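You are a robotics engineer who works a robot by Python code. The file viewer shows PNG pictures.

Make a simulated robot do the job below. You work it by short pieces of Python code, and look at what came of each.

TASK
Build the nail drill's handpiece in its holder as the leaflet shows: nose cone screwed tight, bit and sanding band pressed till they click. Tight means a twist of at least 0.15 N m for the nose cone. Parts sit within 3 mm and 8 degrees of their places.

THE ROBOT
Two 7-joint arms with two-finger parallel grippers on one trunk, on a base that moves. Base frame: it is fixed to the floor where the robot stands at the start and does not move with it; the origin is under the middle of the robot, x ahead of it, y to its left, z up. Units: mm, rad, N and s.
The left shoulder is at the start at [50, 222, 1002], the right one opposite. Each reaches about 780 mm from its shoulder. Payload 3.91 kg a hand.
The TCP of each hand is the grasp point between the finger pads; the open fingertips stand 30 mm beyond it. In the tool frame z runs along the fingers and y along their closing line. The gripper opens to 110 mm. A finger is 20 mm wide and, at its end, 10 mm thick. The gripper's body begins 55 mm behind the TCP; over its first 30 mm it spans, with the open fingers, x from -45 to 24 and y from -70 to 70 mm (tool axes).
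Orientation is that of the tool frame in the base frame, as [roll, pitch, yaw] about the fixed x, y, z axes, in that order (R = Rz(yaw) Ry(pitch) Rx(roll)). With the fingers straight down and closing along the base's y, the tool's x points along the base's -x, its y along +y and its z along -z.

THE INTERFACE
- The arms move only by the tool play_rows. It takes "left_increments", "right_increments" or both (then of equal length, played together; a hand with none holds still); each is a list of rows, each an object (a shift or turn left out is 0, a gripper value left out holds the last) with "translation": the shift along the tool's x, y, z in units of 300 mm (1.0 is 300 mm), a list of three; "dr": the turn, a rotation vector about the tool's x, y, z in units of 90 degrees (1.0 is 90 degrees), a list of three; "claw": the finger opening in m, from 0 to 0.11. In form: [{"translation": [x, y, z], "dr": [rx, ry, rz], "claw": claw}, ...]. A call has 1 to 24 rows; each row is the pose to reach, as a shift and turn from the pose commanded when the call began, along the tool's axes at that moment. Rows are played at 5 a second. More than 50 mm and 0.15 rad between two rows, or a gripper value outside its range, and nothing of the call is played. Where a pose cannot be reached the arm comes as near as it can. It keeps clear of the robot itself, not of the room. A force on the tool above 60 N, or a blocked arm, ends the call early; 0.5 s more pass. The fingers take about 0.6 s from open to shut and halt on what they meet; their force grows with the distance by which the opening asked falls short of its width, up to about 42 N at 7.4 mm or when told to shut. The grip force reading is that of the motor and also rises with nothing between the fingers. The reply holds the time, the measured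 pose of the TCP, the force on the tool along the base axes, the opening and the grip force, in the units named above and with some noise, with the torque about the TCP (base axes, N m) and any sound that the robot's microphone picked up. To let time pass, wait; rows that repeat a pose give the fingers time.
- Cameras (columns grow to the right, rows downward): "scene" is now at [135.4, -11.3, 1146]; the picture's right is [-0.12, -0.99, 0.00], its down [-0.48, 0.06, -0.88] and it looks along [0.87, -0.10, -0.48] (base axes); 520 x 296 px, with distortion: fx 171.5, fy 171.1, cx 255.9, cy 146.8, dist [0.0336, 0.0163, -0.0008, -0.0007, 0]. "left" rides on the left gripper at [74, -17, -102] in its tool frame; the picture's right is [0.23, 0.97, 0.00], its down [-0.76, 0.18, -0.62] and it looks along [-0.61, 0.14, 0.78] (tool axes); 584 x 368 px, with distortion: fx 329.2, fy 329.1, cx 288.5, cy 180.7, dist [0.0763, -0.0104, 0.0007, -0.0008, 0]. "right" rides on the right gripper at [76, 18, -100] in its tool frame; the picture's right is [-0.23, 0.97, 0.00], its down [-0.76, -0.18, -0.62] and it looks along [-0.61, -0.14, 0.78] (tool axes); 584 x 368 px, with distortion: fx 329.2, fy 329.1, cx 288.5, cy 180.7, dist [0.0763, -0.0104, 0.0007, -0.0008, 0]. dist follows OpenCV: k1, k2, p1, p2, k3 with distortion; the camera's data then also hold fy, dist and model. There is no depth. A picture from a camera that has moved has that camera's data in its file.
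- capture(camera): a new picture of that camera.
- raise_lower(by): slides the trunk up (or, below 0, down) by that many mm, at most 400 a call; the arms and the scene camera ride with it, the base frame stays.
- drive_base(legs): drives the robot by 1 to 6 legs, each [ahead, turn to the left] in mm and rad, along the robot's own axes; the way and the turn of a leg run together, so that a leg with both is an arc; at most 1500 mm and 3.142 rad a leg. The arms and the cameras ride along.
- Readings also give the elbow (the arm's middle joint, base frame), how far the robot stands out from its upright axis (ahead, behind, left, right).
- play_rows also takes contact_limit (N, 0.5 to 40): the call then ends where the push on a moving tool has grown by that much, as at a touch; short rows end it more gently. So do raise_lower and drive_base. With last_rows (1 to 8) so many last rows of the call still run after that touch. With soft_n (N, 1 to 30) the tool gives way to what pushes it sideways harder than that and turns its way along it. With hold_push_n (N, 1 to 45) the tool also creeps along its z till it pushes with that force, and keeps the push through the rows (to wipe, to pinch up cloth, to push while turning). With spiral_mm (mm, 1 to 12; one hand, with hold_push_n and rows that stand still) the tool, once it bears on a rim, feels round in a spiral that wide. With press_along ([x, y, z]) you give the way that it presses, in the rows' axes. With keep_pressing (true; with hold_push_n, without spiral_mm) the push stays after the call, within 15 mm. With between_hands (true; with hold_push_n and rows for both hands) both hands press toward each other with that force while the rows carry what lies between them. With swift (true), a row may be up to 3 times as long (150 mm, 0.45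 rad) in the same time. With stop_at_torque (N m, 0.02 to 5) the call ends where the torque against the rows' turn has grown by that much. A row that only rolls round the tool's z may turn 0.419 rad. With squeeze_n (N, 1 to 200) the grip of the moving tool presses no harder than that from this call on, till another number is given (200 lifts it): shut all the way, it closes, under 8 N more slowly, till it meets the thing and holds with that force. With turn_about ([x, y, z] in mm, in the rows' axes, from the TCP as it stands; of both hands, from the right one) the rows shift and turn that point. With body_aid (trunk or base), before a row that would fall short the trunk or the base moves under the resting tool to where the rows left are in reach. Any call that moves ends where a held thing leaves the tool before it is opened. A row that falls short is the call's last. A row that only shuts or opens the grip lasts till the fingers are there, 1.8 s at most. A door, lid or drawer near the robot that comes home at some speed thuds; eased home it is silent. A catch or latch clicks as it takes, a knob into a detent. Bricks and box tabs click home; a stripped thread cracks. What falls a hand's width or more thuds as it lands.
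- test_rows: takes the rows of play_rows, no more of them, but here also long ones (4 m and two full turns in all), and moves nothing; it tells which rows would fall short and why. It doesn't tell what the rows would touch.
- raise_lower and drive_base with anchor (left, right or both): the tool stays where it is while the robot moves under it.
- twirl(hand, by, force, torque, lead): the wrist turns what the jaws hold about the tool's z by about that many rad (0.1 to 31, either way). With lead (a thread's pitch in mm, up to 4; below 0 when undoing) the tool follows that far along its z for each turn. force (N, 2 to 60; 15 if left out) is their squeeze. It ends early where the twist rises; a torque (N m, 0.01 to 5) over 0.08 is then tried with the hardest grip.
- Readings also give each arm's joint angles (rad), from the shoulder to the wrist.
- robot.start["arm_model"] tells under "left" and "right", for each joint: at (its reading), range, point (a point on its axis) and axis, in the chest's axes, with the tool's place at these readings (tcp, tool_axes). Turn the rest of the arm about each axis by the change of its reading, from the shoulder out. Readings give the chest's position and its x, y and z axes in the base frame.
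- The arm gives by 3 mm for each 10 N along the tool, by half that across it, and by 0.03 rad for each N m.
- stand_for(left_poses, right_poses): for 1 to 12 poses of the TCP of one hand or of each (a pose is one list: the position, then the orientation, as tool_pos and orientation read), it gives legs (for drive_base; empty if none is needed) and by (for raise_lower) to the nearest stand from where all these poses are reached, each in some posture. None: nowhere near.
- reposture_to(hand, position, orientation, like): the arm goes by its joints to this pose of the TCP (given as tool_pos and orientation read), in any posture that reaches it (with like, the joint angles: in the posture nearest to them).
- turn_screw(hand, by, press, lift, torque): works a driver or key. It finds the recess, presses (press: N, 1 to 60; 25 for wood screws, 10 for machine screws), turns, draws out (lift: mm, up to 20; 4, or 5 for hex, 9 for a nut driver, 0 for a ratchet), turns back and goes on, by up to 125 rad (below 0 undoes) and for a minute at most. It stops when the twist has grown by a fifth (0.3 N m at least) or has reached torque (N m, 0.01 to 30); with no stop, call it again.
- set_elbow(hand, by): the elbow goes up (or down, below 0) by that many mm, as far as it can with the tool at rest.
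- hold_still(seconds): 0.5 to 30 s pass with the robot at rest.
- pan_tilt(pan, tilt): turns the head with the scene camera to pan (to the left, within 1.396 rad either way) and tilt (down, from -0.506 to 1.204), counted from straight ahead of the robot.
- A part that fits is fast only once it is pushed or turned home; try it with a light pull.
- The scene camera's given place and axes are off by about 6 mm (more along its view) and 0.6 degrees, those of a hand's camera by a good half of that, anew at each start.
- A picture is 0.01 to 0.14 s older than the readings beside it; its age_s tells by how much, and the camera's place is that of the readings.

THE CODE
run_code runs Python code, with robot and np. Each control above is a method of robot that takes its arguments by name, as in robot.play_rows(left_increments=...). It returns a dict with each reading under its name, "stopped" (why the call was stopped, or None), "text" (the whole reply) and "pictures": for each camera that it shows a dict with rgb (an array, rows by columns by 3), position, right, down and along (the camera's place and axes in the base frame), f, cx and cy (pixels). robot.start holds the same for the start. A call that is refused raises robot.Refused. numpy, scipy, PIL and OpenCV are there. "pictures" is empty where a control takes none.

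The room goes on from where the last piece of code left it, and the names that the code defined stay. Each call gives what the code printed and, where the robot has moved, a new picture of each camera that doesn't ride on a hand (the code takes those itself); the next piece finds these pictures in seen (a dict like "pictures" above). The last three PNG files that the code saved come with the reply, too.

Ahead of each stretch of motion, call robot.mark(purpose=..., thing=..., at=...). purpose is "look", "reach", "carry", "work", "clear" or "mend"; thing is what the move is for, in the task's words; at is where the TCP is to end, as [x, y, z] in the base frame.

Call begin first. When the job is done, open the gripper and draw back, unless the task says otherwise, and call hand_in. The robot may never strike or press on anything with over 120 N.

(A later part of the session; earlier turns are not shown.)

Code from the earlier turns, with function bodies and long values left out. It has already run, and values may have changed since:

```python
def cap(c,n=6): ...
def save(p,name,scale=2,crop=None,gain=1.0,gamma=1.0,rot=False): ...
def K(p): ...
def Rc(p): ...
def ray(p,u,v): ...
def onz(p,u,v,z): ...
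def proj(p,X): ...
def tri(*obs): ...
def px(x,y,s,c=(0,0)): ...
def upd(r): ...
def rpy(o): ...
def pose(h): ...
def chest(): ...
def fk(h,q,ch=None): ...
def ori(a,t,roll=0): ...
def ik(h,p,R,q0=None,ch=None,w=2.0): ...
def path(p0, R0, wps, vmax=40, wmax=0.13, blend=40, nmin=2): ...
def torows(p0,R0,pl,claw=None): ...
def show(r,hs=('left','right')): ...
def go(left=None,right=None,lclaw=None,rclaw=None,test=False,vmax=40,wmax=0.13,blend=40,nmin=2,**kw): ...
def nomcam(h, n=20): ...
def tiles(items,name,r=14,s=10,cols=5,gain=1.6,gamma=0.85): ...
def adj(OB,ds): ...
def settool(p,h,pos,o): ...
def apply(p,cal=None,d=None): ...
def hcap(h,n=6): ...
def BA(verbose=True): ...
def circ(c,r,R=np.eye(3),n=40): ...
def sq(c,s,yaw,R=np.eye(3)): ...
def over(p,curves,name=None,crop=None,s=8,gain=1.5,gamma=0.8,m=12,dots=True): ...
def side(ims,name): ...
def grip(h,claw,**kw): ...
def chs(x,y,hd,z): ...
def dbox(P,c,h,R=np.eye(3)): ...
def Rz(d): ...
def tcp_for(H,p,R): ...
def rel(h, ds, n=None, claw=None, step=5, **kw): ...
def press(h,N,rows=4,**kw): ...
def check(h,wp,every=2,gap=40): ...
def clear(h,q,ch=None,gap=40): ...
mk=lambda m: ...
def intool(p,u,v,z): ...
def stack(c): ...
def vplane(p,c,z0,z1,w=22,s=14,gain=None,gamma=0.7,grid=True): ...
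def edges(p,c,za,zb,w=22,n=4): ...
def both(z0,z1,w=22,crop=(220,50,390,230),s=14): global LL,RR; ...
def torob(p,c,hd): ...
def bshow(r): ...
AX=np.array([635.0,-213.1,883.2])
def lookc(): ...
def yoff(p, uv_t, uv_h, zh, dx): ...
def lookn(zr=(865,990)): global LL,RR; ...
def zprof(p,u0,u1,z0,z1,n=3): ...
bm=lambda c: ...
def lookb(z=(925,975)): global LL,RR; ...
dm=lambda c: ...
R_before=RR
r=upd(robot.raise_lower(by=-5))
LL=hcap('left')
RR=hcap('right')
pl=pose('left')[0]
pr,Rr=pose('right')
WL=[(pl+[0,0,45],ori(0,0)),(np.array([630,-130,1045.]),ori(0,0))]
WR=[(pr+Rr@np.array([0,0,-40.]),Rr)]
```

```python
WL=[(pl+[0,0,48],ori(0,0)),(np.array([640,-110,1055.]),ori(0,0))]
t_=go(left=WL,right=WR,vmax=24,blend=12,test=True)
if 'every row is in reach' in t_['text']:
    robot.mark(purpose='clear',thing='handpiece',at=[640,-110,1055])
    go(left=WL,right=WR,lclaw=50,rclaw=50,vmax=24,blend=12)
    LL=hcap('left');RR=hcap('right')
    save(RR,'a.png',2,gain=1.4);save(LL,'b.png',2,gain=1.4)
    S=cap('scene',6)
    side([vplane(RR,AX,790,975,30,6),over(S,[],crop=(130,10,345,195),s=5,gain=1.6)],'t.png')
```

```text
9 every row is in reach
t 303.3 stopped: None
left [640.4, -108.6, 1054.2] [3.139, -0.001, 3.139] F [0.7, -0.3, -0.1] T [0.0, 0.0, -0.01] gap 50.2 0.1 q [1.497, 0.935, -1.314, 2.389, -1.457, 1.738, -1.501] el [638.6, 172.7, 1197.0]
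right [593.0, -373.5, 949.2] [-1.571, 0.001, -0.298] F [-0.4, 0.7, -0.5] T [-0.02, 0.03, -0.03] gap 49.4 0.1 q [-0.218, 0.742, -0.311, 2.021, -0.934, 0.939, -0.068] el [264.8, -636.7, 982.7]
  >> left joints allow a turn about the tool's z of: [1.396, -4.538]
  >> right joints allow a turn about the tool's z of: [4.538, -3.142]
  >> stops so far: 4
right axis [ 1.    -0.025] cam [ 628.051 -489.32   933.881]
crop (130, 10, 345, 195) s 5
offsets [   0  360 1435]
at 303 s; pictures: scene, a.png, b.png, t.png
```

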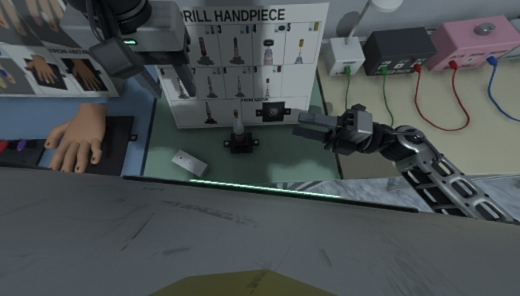

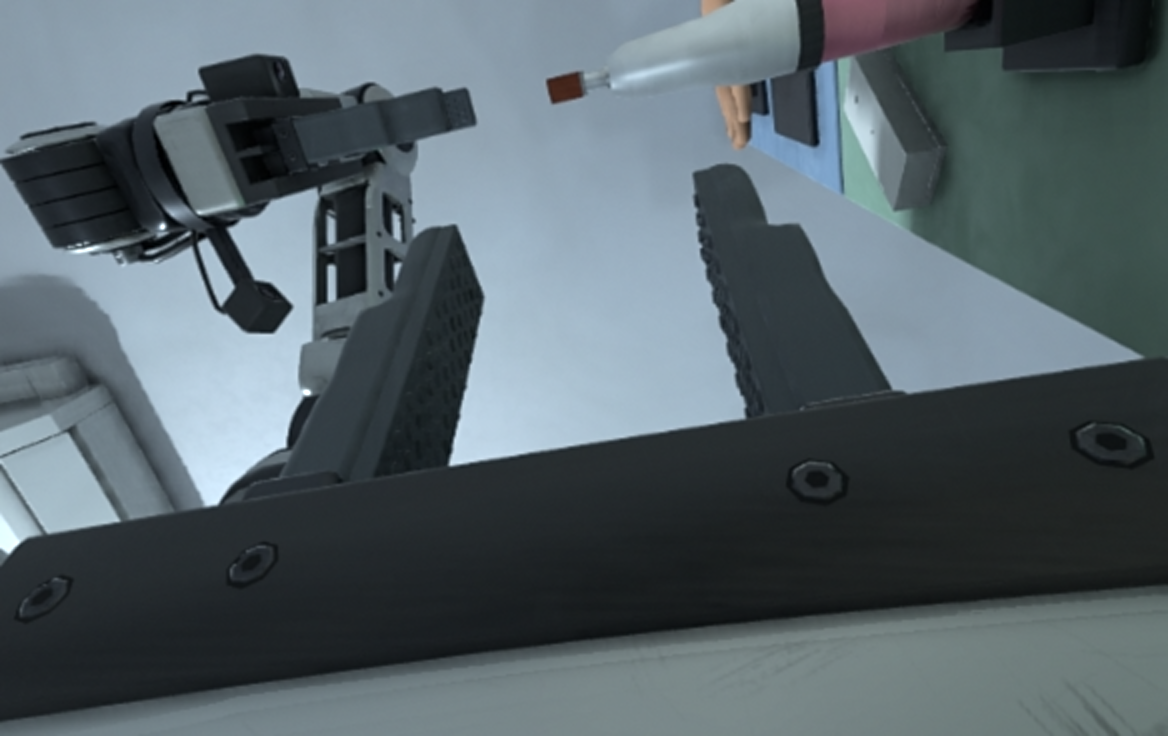

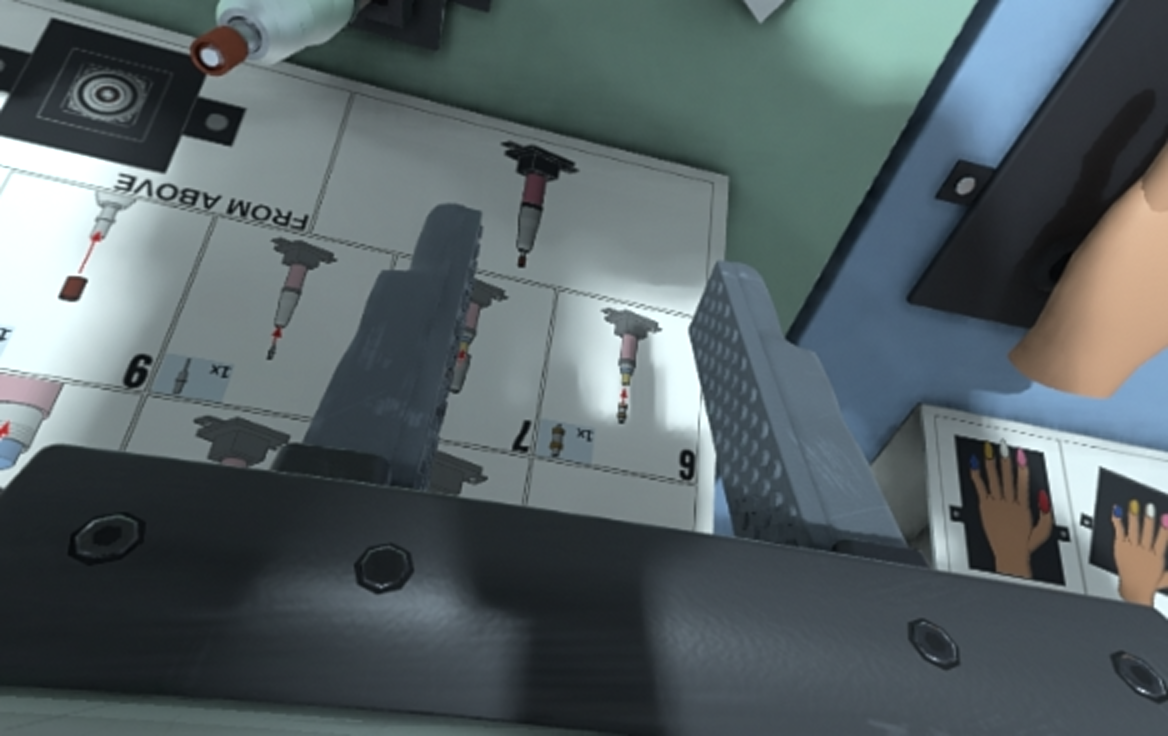

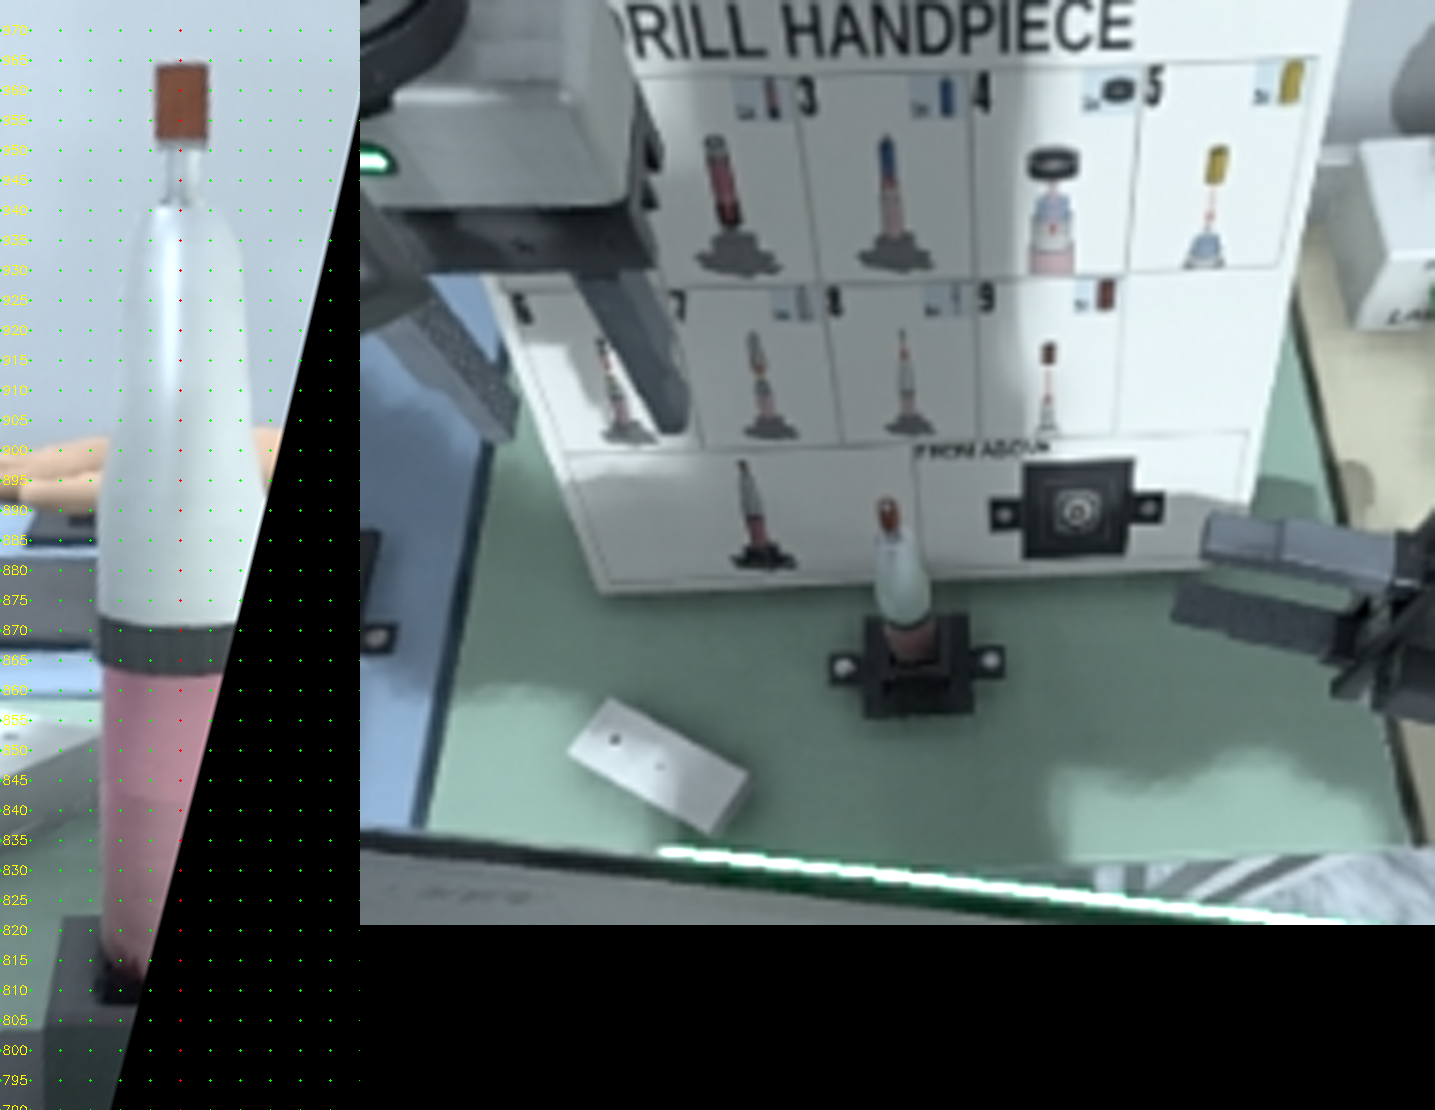

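Request:
hand_in()

```text
Handed in.
```

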